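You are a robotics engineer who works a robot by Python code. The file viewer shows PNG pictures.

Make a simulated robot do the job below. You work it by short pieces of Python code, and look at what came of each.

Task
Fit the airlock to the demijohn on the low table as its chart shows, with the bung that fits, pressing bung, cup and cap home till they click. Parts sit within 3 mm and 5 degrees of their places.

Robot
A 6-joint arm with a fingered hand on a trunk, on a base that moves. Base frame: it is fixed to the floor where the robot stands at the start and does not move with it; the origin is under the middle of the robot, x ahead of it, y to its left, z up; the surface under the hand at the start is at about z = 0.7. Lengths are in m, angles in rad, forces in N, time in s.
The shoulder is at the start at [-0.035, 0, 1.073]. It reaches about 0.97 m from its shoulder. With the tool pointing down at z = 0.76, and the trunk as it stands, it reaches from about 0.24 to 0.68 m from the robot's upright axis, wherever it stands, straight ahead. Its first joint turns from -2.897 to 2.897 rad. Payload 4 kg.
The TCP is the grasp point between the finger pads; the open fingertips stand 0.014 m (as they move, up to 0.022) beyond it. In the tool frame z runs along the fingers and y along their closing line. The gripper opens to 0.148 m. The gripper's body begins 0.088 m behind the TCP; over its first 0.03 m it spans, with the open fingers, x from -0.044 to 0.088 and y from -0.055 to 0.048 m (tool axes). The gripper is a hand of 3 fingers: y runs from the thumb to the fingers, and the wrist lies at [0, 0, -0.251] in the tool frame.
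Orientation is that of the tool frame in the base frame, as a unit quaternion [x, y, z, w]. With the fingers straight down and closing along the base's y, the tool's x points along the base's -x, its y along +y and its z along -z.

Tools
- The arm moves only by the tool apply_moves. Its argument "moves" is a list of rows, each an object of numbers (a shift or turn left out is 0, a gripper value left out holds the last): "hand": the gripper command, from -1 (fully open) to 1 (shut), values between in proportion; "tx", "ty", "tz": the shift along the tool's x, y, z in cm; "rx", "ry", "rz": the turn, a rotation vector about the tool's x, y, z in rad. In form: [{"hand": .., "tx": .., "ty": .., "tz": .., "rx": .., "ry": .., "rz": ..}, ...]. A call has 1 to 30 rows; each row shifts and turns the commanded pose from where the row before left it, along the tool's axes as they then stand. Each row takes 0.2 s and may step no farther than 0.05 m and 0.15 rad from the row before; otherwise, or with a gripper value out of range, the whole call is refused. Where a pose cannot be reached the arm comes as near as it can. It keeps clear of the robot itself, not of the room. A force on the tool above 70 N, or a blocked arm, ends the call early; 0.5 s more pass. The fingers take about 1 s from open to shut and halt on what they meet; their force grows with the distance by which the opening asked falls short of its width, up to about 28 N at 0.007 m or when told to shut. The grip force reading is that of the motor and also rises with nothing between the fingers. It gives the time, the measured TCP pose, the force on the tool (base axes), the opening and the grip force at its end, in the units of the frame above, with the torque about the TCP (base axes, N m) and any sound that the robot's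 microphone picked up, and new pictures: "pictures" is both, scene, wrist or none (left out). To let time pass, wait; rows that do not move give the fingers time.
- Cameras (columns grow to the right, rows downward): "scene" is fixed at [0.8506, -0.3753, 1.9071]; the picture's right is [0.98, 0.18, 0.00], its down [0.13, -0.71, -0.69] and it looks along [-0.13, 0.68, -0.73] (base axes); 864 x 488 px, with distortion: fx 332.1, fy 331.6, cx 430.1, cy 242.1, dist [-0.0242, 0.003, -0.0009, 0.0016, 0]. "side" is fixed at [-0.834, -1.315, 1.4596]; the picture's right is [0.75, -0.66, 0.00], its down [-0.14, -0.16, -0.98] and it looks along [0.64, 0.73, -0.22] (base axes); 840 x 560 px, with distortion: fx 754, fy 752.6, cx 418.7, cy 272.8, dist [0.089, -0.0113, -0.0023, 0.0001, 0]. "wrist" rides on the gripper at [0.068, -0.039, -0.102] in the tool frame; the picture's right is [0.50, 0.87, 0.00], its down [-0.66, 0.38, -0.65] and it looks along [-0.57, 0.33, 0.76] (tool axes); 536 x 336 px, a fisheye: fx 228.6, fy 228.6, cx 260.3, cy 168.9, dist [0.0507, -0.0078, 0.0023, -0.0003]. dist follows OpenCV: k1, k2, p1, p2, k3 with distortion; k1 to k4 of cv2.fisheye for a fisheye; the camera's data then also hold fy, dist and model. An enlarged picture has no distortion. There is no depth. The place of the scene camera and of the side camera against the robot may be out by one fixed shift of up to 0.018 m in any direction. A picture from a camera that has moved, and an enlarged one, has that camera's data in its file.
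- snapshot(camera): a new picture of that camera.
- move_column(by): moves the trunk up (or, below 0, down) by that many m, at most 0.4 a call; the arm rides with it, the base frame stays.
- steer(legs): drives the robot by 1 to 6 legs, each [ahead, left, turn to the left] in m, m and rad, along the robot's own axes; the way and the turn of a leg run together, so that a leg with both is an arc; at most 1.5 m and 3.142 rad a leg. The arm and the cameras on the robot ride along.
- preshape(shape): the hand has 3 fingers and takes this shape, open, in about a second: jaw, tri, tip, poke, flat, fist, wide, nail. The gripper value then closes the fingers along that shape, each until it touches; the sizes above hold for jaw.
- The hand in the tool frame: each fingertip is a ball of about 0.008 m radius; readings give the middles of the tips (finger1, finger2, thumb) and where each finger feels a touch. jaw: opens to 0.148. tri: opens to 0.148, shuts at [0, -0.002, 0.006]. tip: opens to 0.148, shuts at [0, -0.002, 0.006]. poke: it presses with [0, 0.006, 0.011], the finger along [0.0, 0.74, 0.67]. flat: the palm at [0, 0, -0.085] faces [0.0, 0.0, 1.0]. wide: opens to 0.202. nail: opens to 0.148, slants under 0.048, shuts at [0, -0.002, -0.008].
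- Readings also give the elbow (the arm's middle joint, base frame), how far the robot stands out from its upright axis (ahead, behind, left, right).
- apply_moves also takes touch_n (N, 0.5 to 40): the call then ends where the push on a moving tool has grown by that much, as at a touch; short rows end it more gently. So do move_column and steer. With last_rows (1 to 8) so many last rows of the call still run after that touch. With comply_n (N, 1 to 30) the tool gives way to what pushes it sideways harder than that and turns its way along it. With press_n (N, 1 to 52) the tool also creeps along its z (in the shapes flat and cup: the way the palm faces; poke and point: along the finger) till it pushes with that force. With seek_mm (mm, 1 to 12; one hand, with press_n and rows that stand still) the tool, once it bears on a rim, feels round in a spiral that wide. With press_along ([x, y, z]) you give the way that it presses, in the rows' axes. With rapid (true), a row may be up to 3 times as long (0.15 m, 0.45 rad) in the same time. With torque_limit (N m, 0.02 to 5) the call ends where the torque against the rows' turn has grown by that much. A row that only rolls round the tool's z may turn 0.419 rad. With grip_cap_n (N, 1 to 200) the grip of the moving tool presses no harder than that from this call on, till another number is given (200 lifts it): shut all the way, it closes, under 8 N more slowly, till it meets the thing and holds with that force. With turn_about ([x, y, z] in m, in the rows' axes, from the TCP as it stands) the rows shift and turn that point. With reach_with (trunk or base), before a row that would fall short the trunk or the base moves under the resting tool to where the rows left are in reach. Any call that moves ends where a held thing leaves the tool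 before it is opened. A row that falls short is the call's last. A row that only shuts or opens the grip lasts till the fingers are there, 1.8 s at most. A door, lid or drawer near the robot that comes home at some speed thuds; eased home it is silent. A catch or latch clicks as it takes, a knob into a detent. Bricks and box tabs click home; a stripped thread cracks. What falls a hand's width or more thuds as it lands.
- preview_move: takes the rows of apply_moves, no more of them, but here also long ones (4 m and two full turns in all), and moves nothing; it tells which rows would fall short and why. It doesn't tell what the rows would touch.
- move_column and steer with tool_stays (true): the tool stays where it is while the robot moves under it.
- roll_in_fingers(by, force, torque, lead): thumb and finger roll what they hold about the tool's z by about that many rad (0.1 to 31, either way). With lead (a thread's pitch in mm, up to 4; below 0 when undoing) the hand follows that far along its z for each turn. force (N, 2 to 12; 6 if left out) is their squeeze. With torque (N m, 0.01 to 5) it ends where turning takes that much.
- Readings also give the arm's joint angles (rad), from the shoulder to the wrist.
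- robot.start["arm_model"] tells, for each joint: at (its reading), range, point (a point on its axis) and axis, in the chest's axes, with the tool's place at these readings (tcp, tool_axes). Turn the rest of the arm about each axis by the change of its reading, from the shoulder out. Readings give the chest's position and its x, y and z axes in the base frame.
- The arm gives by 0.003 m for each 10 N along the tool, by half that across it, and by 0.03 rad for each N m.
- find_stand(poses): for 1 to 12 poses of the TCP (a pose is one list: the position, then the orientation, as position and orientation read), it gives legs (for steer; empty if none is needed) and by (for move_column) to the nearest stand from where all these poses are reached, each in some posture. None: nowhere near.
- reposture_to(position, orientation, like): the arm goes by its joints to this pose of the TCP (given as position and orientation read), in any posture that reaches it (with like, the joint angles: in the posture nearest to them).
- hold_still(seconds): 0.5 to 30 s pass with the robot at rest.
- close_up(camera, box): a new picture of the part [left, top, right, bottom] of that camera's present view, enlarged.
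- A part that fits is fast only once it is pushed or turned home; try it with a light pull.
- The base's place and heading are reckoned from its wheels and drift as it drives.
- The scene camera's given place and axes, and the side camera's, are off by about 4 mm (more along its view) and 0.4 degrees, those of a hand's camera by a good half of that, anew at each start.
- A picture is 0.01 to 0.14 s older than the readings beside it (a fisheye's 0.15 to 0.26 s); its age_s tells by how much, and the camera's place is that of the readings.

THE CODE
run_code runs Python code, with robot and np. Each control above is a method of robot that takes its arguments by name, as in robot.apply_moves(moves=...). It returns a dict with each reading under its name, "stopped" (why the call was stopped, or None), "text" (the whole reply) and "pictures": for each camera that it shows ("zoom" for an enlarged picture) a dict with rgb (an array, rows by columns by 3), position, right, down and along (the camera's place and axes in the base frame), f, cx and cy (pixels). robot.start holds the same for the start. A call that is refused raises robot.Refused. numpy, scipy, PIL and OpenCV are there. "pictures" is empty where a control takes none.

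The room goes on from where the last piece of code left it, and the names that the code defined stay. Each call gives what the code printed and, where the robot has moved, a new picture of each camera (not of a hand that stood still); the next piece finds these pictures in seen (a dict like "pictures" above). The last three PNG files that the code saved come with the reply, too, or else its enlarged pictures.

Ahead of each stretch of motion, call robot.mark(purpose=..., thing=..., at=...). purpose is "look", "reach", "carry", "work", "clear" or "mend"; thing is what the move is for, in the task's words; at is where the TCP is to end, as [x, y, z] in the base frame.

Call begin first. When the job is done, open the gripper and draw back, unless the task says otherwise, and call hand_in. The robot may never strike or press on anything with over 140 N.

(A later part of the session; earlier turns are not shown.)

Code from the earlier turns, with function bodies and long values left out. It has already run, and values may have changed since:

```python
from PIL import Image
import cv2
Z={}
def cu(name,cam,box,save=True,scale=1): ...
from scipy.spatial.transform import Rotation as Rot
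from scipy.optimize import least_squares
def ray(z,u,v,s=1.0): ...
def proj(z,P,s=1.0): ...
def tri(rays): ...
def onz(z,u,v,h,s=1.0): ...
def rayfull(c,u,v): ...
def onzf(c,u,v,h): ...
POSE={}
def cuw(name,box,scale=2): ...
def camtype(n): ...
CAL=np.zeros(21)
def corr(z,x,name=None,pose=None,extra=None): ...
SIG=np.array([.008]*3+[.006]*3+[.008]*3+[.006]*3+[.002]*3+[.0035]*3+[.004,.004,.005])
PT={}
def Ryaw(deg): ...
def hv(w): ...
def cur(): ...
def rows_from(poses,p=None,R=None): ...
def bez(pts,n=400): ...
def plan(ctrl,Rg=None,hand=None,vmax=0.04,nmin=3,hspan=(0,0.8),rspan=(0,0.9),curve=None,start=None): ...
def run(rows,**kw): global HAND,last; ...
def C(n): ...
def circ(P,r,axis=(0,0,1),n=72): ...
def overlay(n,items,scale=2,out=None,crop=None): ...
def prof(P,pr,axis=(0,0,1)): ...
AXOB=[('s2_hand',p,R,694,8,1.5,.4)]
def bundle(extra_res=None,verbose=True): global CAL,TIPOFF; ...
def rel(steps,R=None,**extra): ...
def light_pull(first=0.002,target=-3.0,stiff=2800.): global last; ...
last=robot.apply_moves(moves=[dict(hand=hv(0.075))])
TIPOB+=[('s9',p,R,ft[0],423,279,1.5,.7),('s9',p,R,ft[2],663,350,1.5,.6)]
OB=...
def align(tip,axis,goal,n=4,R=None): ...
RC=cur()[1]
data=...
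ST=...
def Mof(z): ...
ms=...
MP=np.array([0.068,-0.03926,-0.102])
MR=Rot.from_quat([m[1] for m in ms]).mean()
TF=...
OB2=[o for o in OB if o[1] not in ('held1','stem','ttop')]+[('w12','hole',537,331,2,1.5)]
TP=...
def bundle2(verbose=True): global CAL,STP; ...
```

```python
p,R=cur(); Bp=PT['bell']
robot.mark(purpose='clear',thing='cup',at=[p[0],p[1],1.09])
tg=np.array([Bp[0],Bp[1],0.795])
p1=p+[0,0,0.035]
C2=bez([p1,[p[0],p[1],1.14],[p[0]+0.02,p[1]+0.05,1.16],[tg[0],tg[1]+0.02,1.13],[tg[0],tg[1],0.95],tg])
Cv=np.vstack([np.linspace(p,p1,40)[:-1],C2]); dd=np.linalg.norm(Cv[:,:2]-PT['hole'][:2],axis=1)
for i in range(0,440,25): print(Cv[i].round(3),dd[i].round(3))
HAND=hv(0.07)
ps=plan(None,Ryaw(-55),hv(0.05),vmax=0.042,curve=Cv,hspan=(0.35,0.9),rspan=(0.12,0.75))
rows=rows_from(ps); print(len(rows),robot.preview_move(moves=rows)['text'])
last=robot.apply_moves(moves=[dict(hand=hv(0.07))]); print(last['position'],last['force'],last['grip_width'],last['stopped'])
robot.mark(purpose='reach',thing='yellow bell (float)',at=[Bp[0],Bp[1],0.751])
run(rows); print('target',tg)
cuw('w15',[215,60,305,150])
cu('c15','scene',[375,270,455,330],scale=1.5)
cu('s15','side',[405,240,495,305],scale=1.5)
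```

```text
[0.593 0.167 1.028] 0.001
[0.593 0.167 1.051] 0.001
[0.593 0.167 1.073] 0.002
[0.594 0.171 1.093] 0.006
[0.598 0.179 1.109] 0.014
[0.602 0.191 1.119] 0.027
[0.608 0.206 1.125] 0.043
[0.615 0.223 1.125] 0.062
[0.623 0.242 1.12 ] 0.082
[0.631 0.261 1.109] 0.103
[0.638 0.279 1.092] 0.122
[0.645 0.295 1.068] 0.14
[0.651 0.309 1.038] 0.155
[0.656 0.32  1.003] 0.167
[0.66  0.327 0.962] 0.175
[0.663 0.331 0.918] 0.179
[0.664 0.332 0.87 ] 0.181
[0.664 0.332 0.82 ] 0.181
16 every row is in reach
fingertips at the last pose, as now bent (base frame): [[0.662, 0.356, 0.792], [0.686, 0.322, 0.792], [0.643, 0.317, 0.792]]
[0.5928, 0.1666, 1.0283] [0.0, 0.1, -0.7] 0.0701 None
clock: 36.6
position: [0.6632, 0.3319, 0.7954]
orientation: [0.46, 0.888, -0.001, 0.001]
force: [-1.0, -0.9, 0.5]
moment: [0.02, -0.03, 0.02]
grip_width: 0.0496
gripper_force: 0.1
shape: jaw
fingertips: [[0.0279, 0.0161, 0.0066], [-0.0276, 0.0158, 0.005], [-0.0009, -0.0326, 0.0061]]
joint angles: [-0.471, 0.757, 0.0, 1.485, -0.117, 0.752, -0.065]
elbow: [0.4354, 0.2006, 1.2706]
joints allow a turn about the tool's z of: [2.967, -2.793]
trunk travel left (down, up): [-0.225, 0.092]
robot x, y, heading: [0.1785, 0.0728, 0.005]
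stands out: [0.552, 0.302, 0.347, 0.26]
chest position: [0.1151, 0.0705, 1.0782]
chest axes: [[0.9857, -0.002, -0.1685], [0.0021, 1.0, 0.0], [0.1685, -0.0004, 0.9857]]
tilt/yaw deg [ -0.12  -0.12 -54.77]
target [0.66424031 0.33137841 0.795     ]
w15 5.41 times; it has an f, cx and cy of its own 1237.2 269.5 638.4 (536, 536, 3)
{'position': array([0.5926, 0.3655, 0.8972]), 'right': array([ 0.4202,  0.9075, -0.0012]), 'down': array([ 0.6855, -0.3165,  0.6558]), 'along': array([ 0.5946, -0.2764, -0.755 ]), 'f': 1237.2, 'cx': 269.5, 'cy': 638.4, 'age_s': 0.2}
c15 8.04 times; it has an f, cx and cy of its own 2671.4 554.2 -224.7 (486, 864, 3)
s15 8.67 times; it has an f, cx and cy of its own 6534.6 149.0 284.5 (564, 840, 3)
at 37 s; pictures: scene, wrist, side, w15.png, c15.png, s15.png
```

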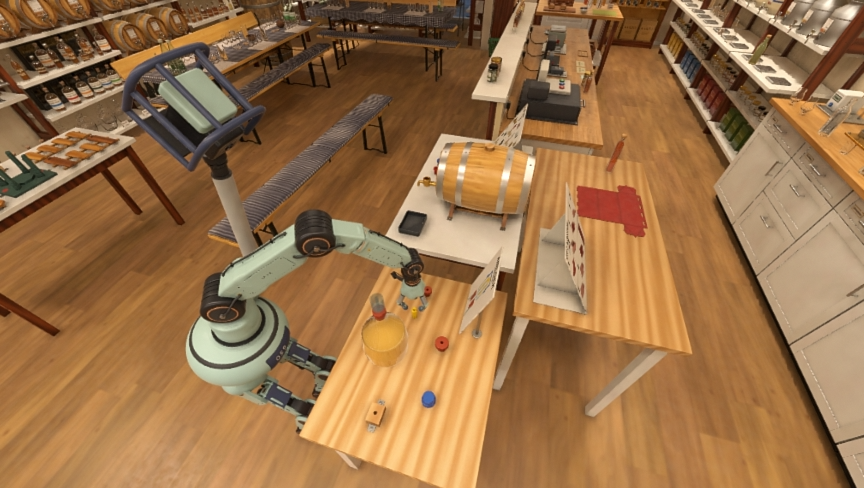

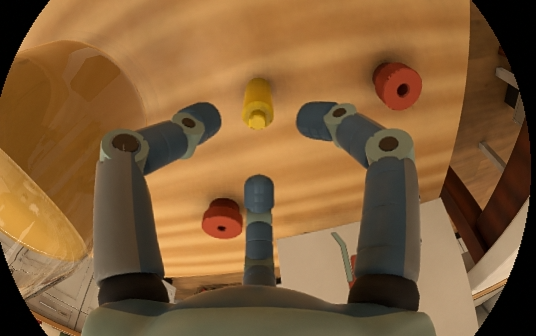

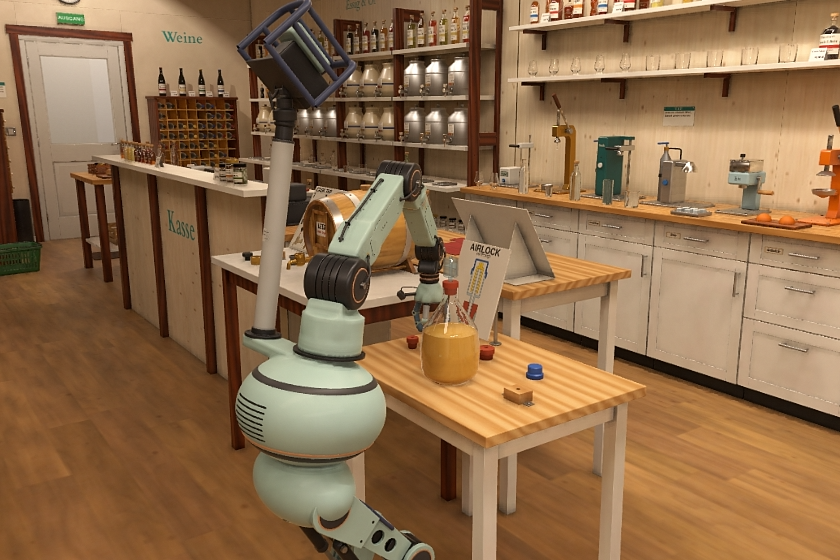

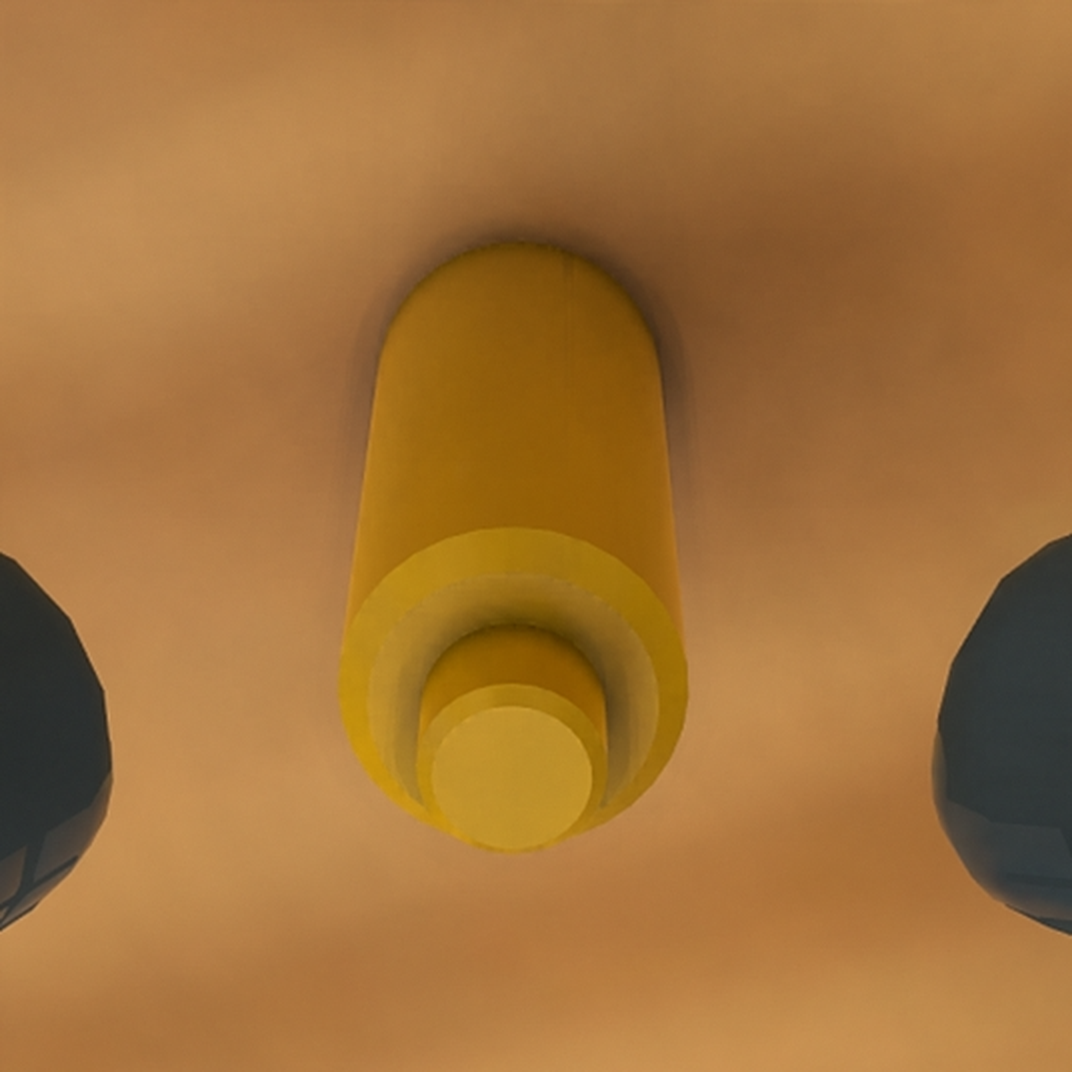

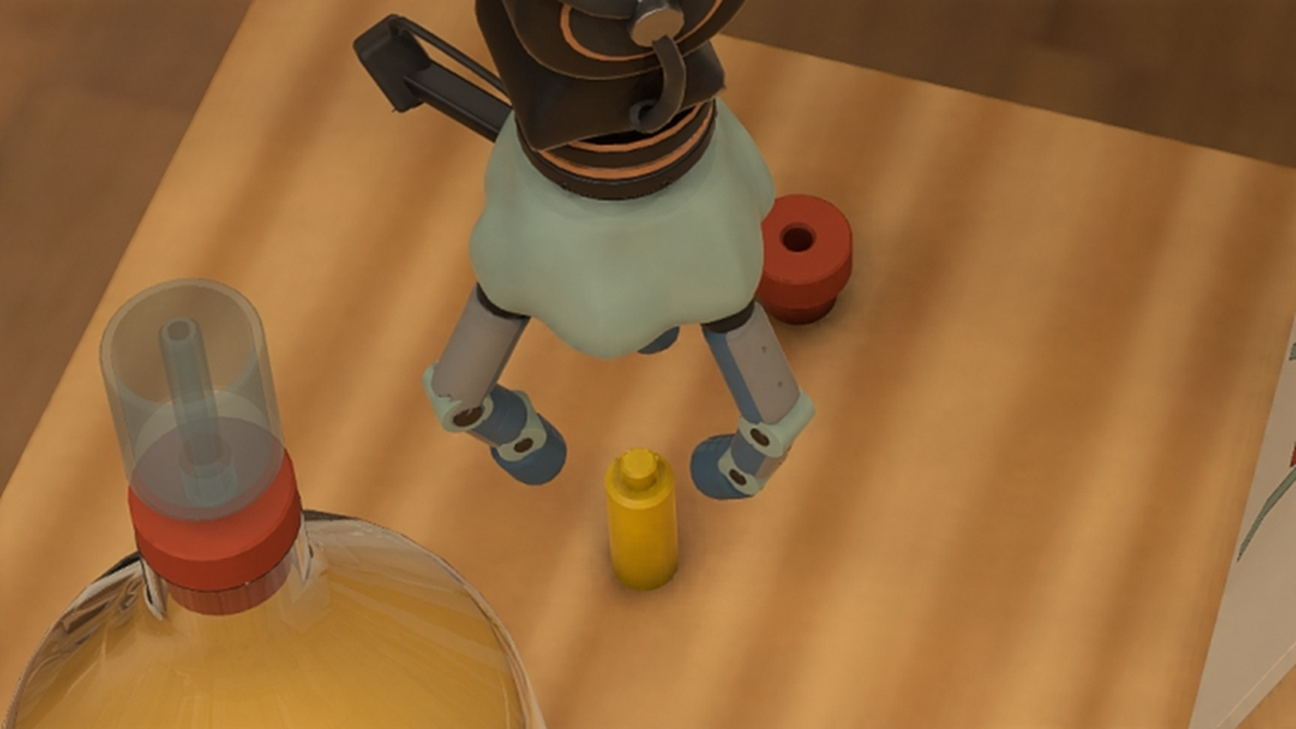

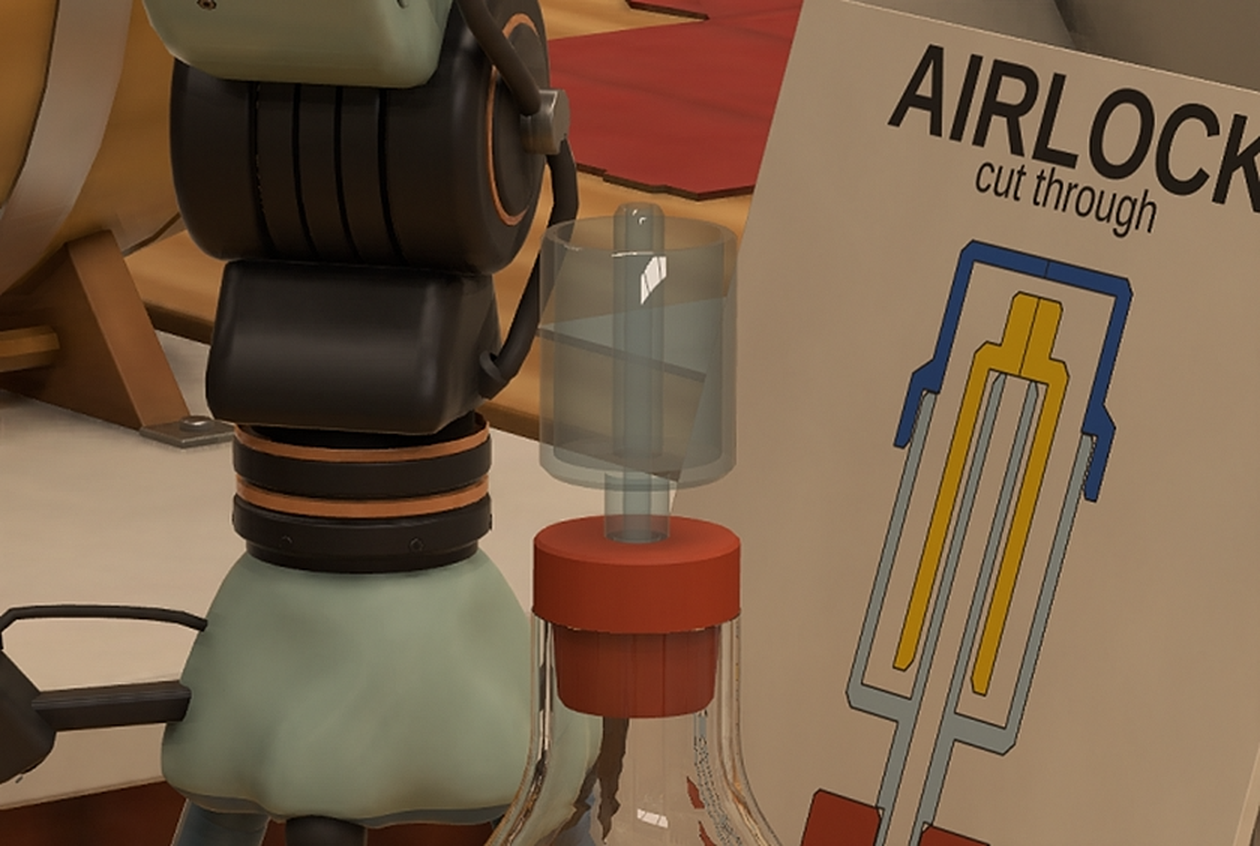

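```python
cuw('w15_S',[360,50,435,125],scale=1.5)
cuw('w15_L',[185,185,260,255],scale=1.5)
```

```text
w15_S 4.20 times; it has an f, cx and cy of its own 960.0 -448.3 701.2 (536, 536, 3)
{'position': array([0.5926, 0.3655, 0.8972]), 'right': array([ 0.4202,  0.9075, -0.0012]), 'down': array([ 0.6855, -0.3165,  0.6558]), 'along': array([ 0.5946, -0.2764, -0.755 ]), 'f': 960.0, 'cx': -448.3, 'cy': 701.2, 'age_s': 0.2}
w15_L 6.62 times; it has an f, cx and cy of its own 1513.4 537.5 -92.7 (536, 536, 3)
{'position': array([0.5926, 0.3655, 0.8972]), 'right': array([ 0.4202,  0.9075, -0.0012]), 'down': array([ 0.6855, -0.3165,  0.6558]), 'along': array([ 0.5946, -0.2764, -0.755 ]), 'f': 1513.4, 'cx': 537.5, 'cy': -92.7, 'age_s': 0.2}
at 37 s; pictures: w15_S.png, w15_L.png
```

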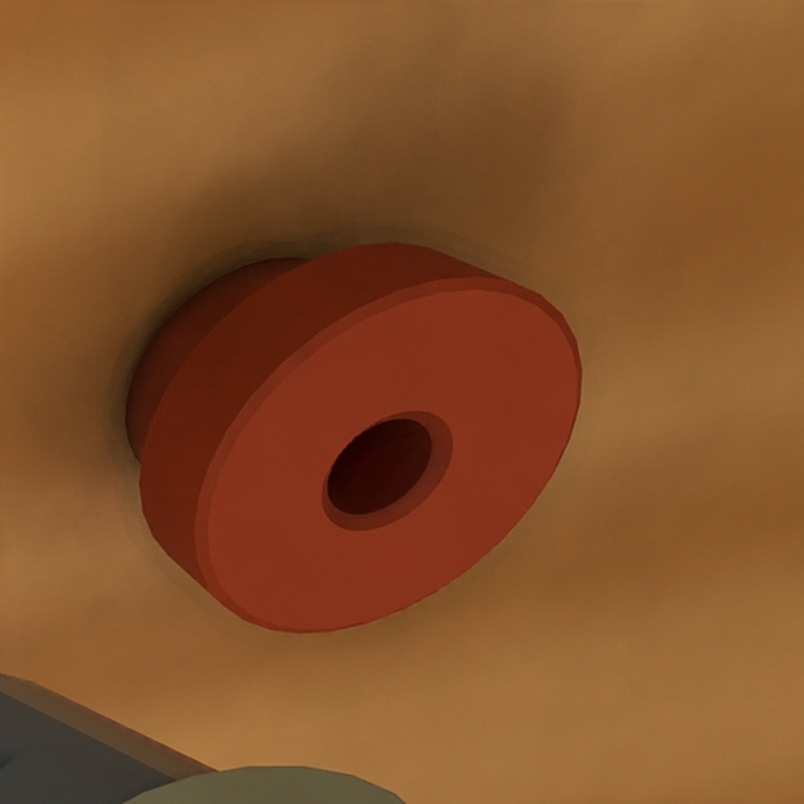

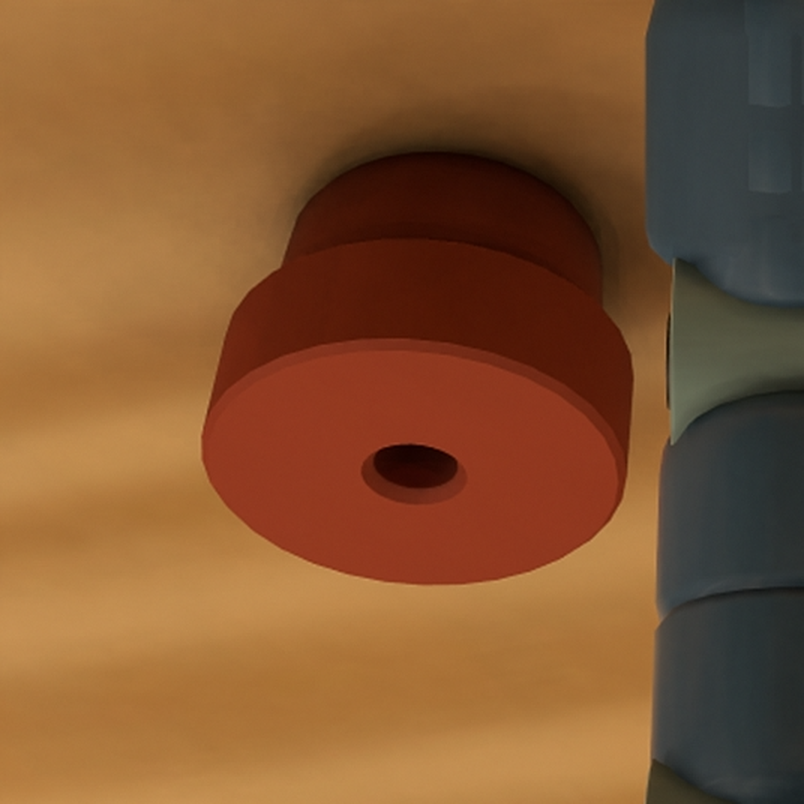

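```python
ST[15]=(*POSE['w15'],'w15',['w15','w15_S','w15_L','c15','s15'])
OB2+=[('w15','bell',512,780,2,1),('w15_S','bS',388,471,1.5,1.5),('w15_L','bL',414,474,1.5,1.5),('c15','bell',639,463,1.5,1.5),('c15','tube2',179,329,1.5,1),('s15','tube2',639,207,1.5,1)]
AXOB+=[('s15',None,None,362,480,1.5,.4)]
s=bundle2()
p,R=STP[15]; print('tcp',p,'bell-tcp',(PT['bell']-p)*1000)
overlay('w15',prof(PT['bell'],[(0,10.4),(-1,12.4),(-9,12.4),(-9,19.5),(-11,23.5),(-62,23.5)]),2)
```

```text
bL [0.7953 0.218  0.7335] [0.6 0.6 1.7]
bM [ 0.7336 -0.0892  0.7336] [0.6 0.5 1.7]
bS [0.6953 0.4492 0.7335] [0.8 0.7 1.7]
bell [0.664  0.3313 0.7602] [0.7 0.5 1.7]
cap [0.7812 0.0121 0.7324] [0.7 0.6 1.7]
cup [ 0.6171 -0.0684  0.7939] [0.6 0.6 1.7]
hole [0.5918 0.166  0.9844] [0.6 0.5 1.6]
neck [0.5919 0.1658 0.9687] [0.6 0.6 1.6]
screw [ 0.6127 -0.1096  0.7036] [0.6 0.6 1.7]
screw2 [ 0.6216 -0.0264  0.7035] [0.6 0.5 1.7]
tube [ 0.6172 -0.068   0.7997] [0.6 0.5 1.6]
tube2 [0.592  0.1661 1.0566] [0.7 0.6 1.7]
bungT [-0.2  1.1 -4. ] [0.5 0.5 1.6]
bungT3 [-0.1  0.4 -2.4] [0.7 0.6 1.9]
hubB [42.7 10.6 -8.4] [1.7 5.3 2.3]
hubC [41.  13.5 -8.8] [0.4 0.7 1.7]
stemT [-0.8  0.8 68. ] [0.5 0.6 1.6]
ttopT [  1.9  -2.5 -29.5] [0.5 0.6 1.6]
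cal [ 8.6  0.7 -0.9  5.1  2.  -3.8  6.5  4.   6.5  1.1  3.4 -3.7  0.9  0.3
  0.6 -5.6  1.6  3.5] tipoff [2.7 1.5] cost 90.91259766358979 146
0 [ 1.8  0.8  0.2  0.1 -0.  -1. ]
1 [-6.2 -2.1 -0.8  0.5  3.1 -1. ]
2 [ 0.3 -0.1  0.3  0.5  0.1 -0. ]
3 [-0.6  0.4 -0.5 -0.  -0.   0. ]
4 [-0.   0.1 -0.1 -0.1  0.3 -0. ]
9 [ 0.8 -0.1  1.1  0.1 -0.2 -0.1]
10 [-0.5 -0.3 -1.6 -0.1 -0.1  0. ]
11 [ 0.3  0.   0.1 -0.  -0.5 -0. ]
12 [-0.9 -0.1  0.3 -0.   0.2 -0. ]
14 [ 0.1 -0.3 -0.7 -0.  -0.   0. ]
15 [ 0.2 -0.1 -0.1  0.1 -0.  -0.2]
[]
tcp [0.66377527 0.33206042 0.79529439] bell-tcp [  0.19632536  -0.75728778 -35.1402542 ]
at 37 s; pictures: w15_ov.png
```

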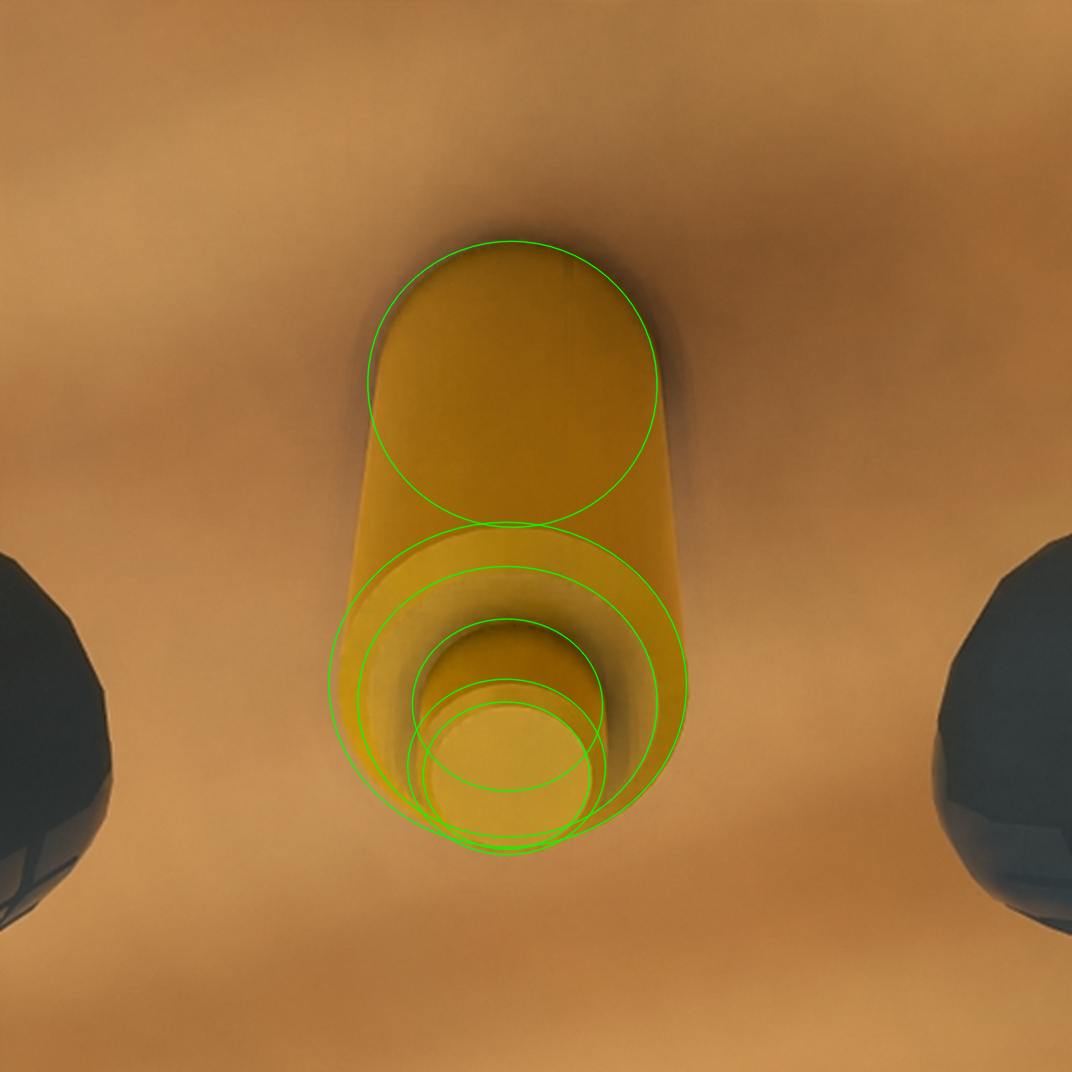

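```python
p,R=cur(); tg=p+np.array([0.0002,-0.0008,-0.0436])
ps=plan([[tg[0],tg[1],p[2]-0.015],tg],None,hv(0.036),vmax=0.016,hspan=(0,1))
rows=rows_from(ps)+[dict(hand=1.0)]
run(rows,grip_cap_n=7); print('target',tg)
cuw('w16',[200,70,320,190])
cu('c16','scene',[385,285,445,330],scale=1.5)
```

```text
clock: 39.1
position: [0.6655, 0.3313, 0.7524]
orientation: [0.46, 0.888, -0.001, 0.001]
force: [0.6, -0.6, 0.1]
moment: [0.0, 0.02, 0.02]
grip_width: 0.018
gripper_force: 6.6
shape: jaw
fingertips: [[0.015, 0.0091, 0.0069], [-0.0149, 0.0095, 0.0056], [-0.0004, -0.0149, 0.0068]]
touch: [[0.0111, 0.0036, 0.0058], [-0.0101, 0.0081, 0.0054], [0.0004, -0.0098, 0.0057]]
joint angles: [-0.464, 0.838, 0.0, 1.464, -0.124, 0.691, -0.063]
elbow: [0.4557, 0.2066, 1.248]
joints allow a turn about the tool's z of: [2.967, -2.967]
trunk travel left (down, up): [-0.225, 0.092]
robot x, y, heading: [0.1785, 0.0728, 0.005]
stands out: [0.545, 0.302, 0.347, 0.26]
chest position: [0.1152, 0.0705, 1.0782]
chest axes: [[0.9857, -0.002, -0.1686], [0.0021, 1.0, 0.0], [0.1686, -0.0004, 0.9857]]
tilt/yaw deg [ -0.12  -0.12 -54.77]
target [0.6634 0.3311 0.7518]
w16 4.14 times; it has an f, cx and cy of its own 945.3 269.1 444.2 (536, 536, 3)
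{'position': array([0.5929, 0.3644, 0.8543]), 'right': array([ 0.4202,  0.9074, -0.0033]), 'down': array([ 0.6861, -0.3153,  0.6556]), 'along': array([ 0.5938, -0.2778, -0.7551]), 'f': 945.3, 'cx': 269.1, 'cy': 444.2, 'age_s': 0.176}
c16 10.73 times; it has an f, cx and cy of its own 3561.8 594.9 -460.7 (486, 864, 3)
at 39 s; pictures: scene, wrist, side, w16.png, c16.png
```

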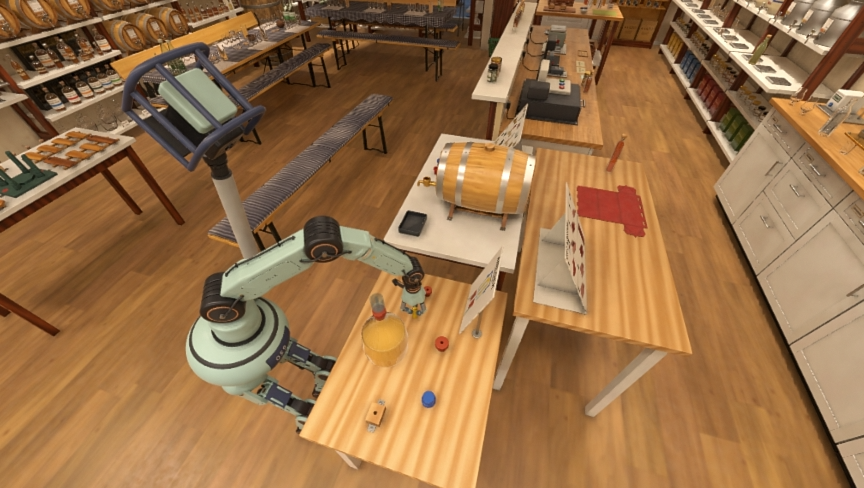

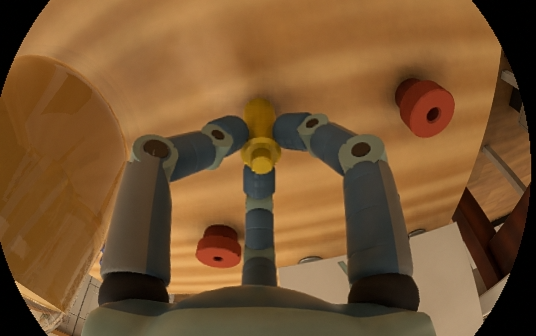

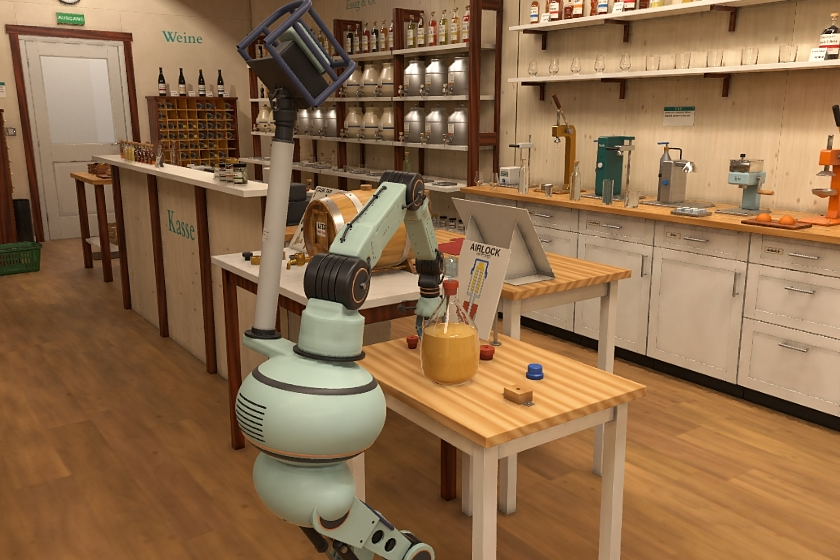

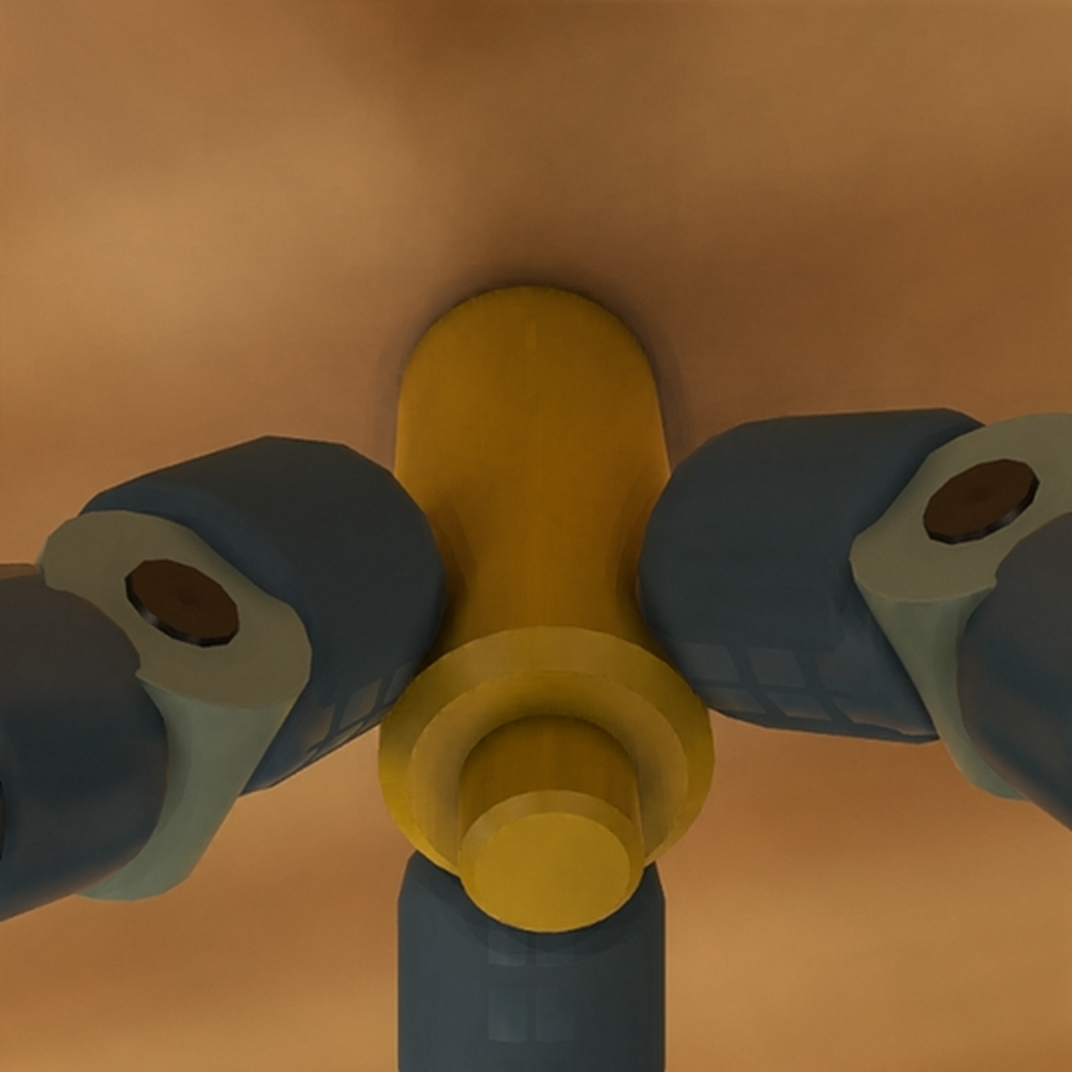

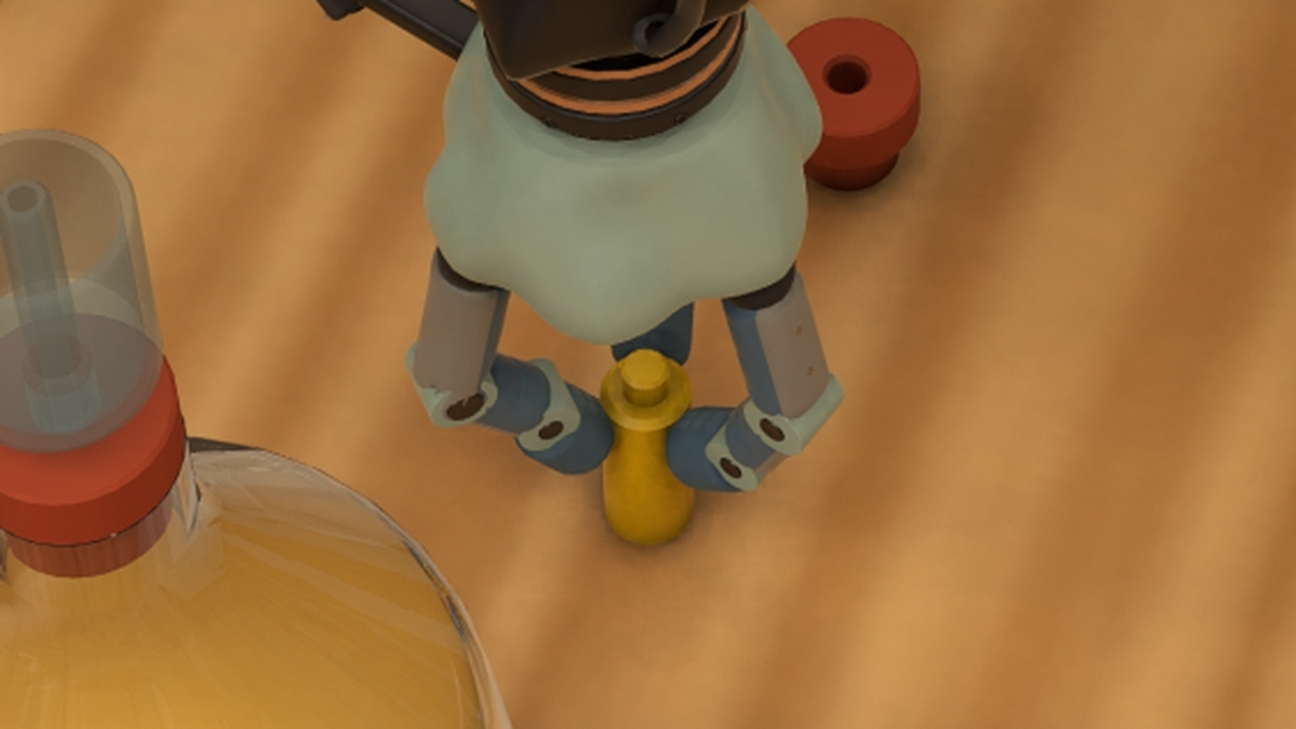

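```python
p,R=cur(); T=PT['tube2']
tg=np.array([T[0],T[1],1.122])
ctrl=[[p[0],p[1],0.95],[p[0],p[1]+0.01,1.20],[T[0],T[1],1.20],tg]
Cv=bez([p]+ctrl); dd=np.linalg.norm(Cv[:,:2]-T[:2],axis=1)
for i in range(0,400,30): print(Cv[i].round(3),dd[i].round(3))
ps=plan(ctrl,R,None,vmax=0.04)
rows=rows_from(ps); print(len(rows),robot.preview_move(moves=rows)['text'])
robot.mark(purpose='carry',thing='yellow bell (float)',at=[T[0],T[1],1.066])
run(rows); print('target',tg)
cuw('w17',[200,60,320,190])
cu('s17','side',[405,218,495,283],scale=1.5)
cu('c17','scene',[335,262,415,317],scale=1.5)
```

```text
[0.666 0.331 0.752] 0.181
[0.665 0.331 0.813] 0.181
[0.665 0.33  0.874] 0.18
[0.663 0.327 0.934] 0.176
[0.659 0.32  0.99 ] 0.168
[0.654 0.309 1.039] 0.156
[0.648 0.295 1.082] 0.14
[0.64  0.277 1.116] 0.12
[0.63  0.256 1.14 ] 0.098
[0.621 0.233 1.156] 0.073
[0.611 0.211 1.162] 0.049
[0.602 0.191 1.159] 0.027
[0.596 0.175 1.147] 0.009
[0.592 0.167 1.129] 0.001
18 every row is in reach
fingertips at the last pose, as now bent (base frame): [[0.59, 0.183, 1.116], [0.607, 0.158, 1.117], [0.579, 0.157, 1.116]]
clock: 43.2
position: [0.5919, 0.1653, 1.1224]
orientation: [0.46, 0.888, -0.001, 0.001]
force: [0.4, 0.6, -0.5]
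moment: [-0.03, 0.01, 0.01]
grip_width: 0.018
gripper_force: 7.4
shape: jaw
fingertips: [[0.0141, 0.0095, 0.0047], [-0.0158, 0.0087, 0.0049], [0.0006, -0.0157, 0.0064]]
touch: [[0.01, 0.0059, 0.0052], [-0.0116, 0.0064, 0.0045], [-0.001, -0.0103, 0.0059]]
joint angles: [-0.241, 0.044, 0.0, 1.639, -0.045, 1.295, -0.367]
elbow: [0.2587, 0.0829, 1.4294]
joints allow a turn about the tool's z of: [3.316, -2.618]
trunk travel left (down, up): [-0.225, 0.092]
robot x, y, heading: [0.1785, 0.0728, 0.005]
stands out: [0.471, 0.302, 0.347, 0.26]
chest position: [0.1152, 0.0706, 1.0782]
chest axes: [[0.9857, -0.002, -0.1686], [0.0021, 1.0, 0.0], [0.1686, -0.0003, 0.9857]]
tilt/yaw deg [ -0.12  -0.12 -54.77]
target [0.59195437 0.16613641 1.122     ]
w17 3.81 times; it has an f, cx and cy of its own 871.3 269.3 453.7 (536, 536, 3)
{'position': array([0.5198, 0.1979, 1.2247]), 'right': array([ 0.4198,  0.9076, -0.0011]), 'down': array([ 0.6854, -0.3163,  0.6559]), 'along': array([ 0.595 , -0.2761, -0.7548]), 'f': 871.3, 'cx': 269.3, 'cy': 453.7, 'age_s': 0.176}
s17 8.68 times; it has an f, cx and cy of its own 6542.7 148.7 475.5 (564, 840, 3)
c17 8.77 times; it has an f, cx and cy of its own 2911.2 917.2 -174.8 (486, 864, 3)
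at 43 s; pictures: scene, wrist, side, w17.png, s17.png, c17.png
```

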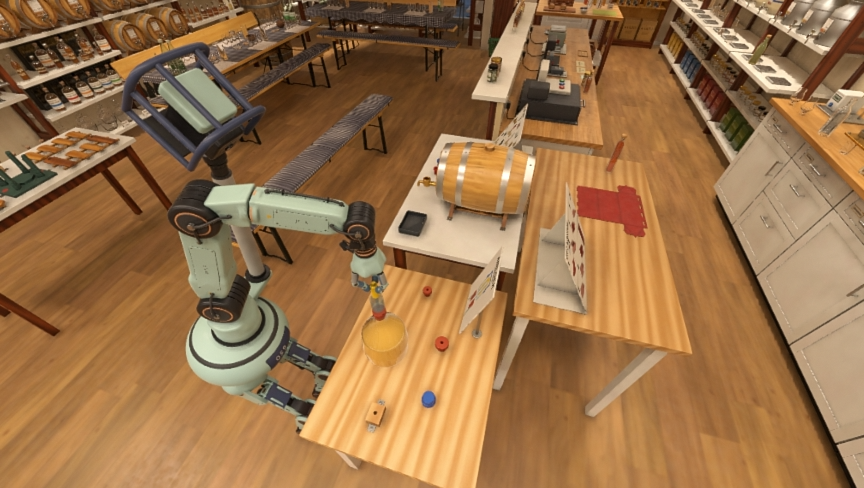

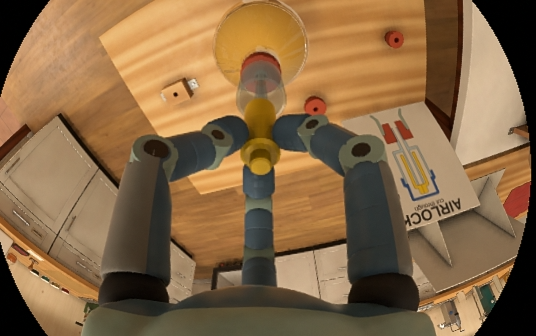

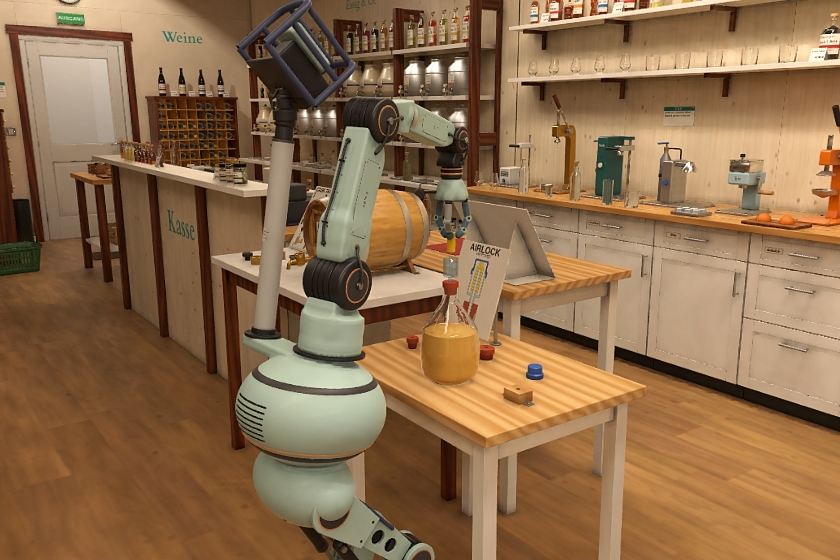

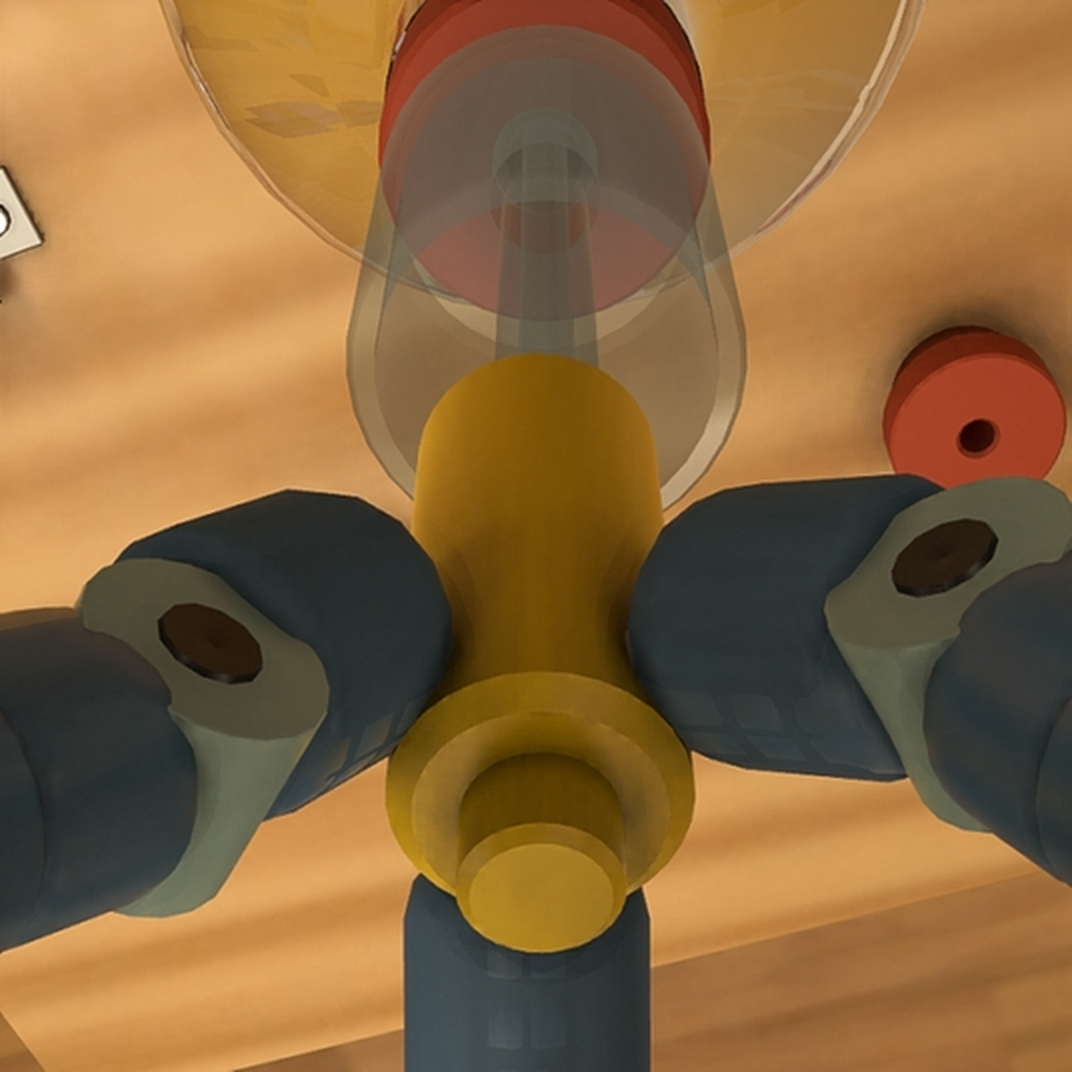

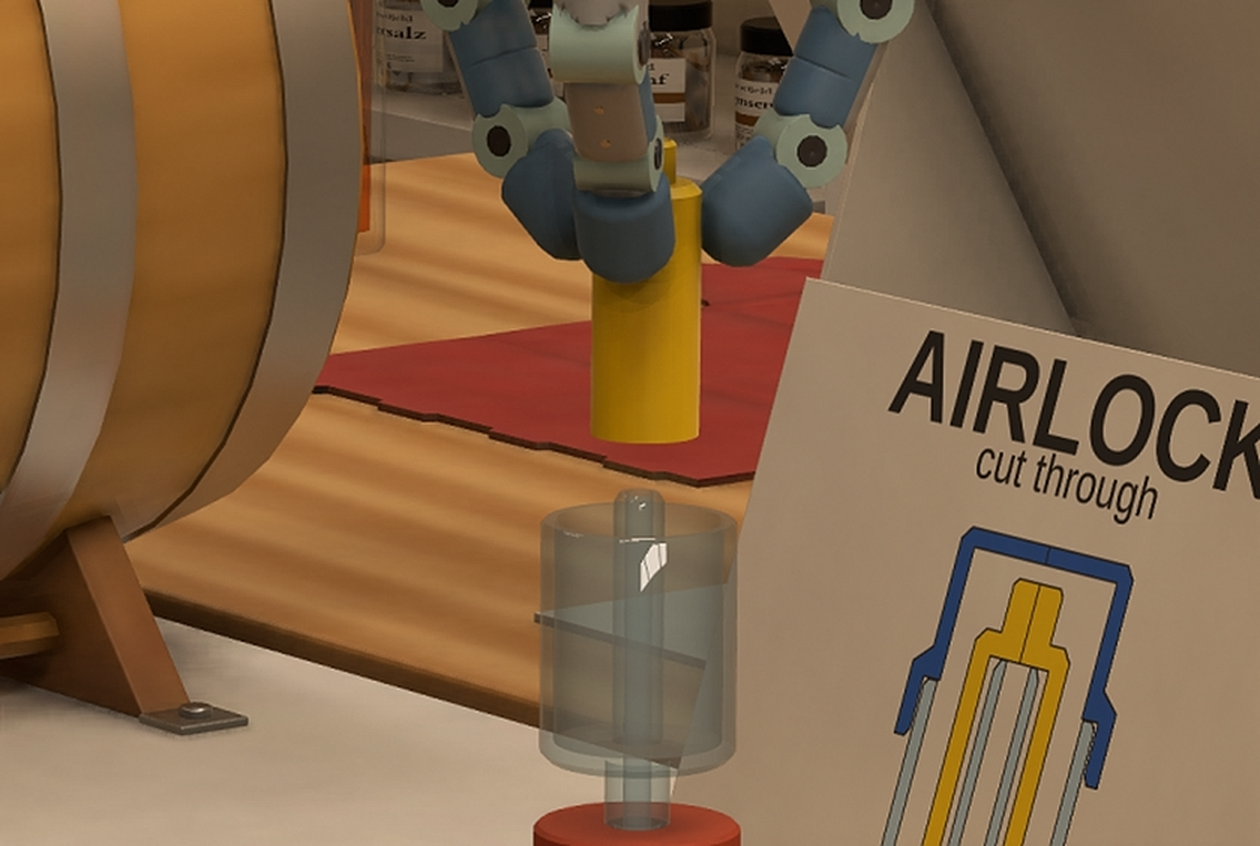

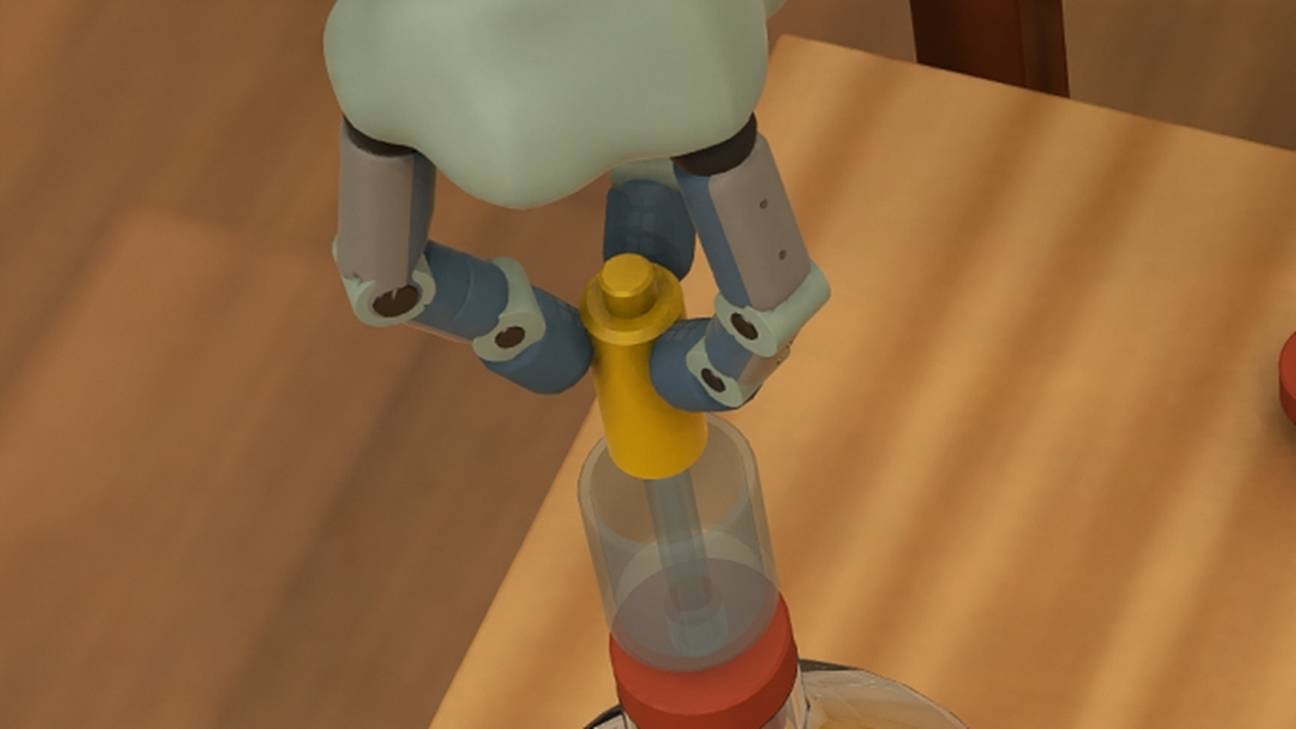

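```python
ST[17]=(*POSE['w17'],'w17',['w17','s17','c17'])
OB2+=[('w17','bL',978,438,2,1),('s17','tube2',639,494,1.5,1),('w17','hole',546,160,2,3)]
TF+=[('w17','knobT',540.5,896,2,1),('c17','knobT',626,272,1.5,1),('s17','knobT',648,143,1.5,3),
     ('s17','bbotT',645.5,433,1.5,1),('c17','bbotT',657,433,1.5,2),('w17','bbotT',537.5,470,2,3)]
TP['knobT']=np.array([0,0,-.008]);TP['bbotT']=np.array([0,0,.054])
s=bundle2(verbose=False)
p,R=STP[17]; kb=p+R.apply(TP['knobT']); bb=p+R.apply(TP['bbotT']); a=kb-bb
print(TP['knobT']*1000,TP['bbotT']*1000,'len',np.linalg.norm(a),'tilt',np.degrees(a[:2]/a[2]),'bottom->tube',(PT['tube2']-bb)*1000)
a/=np.linalg.norm(a)
def C2_(n,k):
    z=Z[n]
    if camtype(n)=='wrist':
        p,R=STP[k]; M=(R*MR).as_matrix(); z=dict(z,position=p+R.apply(MP),right=M[:,0],down=M[:,1],along=M[:,2])
    return corr(z,CAL)
def overlay2(n,k,items,scale=2,crop=None):
    im=cv2.resize(Z[n]['rgb'],None,fx=scale,fy=scale,interpolation=cv2.INTER_CUBIC).copy(); c=C2_(n,k)
    for it in items: cv2.polylines(im,[np.round(proj(c,it,scale)*16).astype(np.int32)],False,(0,255,0),1,cv2.LINE_AA,4)
    if crop: im=im[crop[1]:crop[3],crop[0]:crop[2]]
    Image.fromarray(im).save(n+'_ov.png')
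its=prof(kb,[(0,10),(-11,23),(-62,23)],a)+prof(PT['tube2'],[(-6,42.4)])
overlay2('w17',17,its); overlay2('c17',17,its,3,(1000,450,1700,1200))
```

```text
[-0.71661595  1.69595209 -9.75456084] [-0.43068462  1.39341707 52.7710591 ] len 0.06252700563063882 tilt [0.31875869 0.09798981] bottom->tube [ -0.46371699   1.24333131 -13.29923849]
at 43 s; pictures: w17_ov.png, c17_ov.png
```

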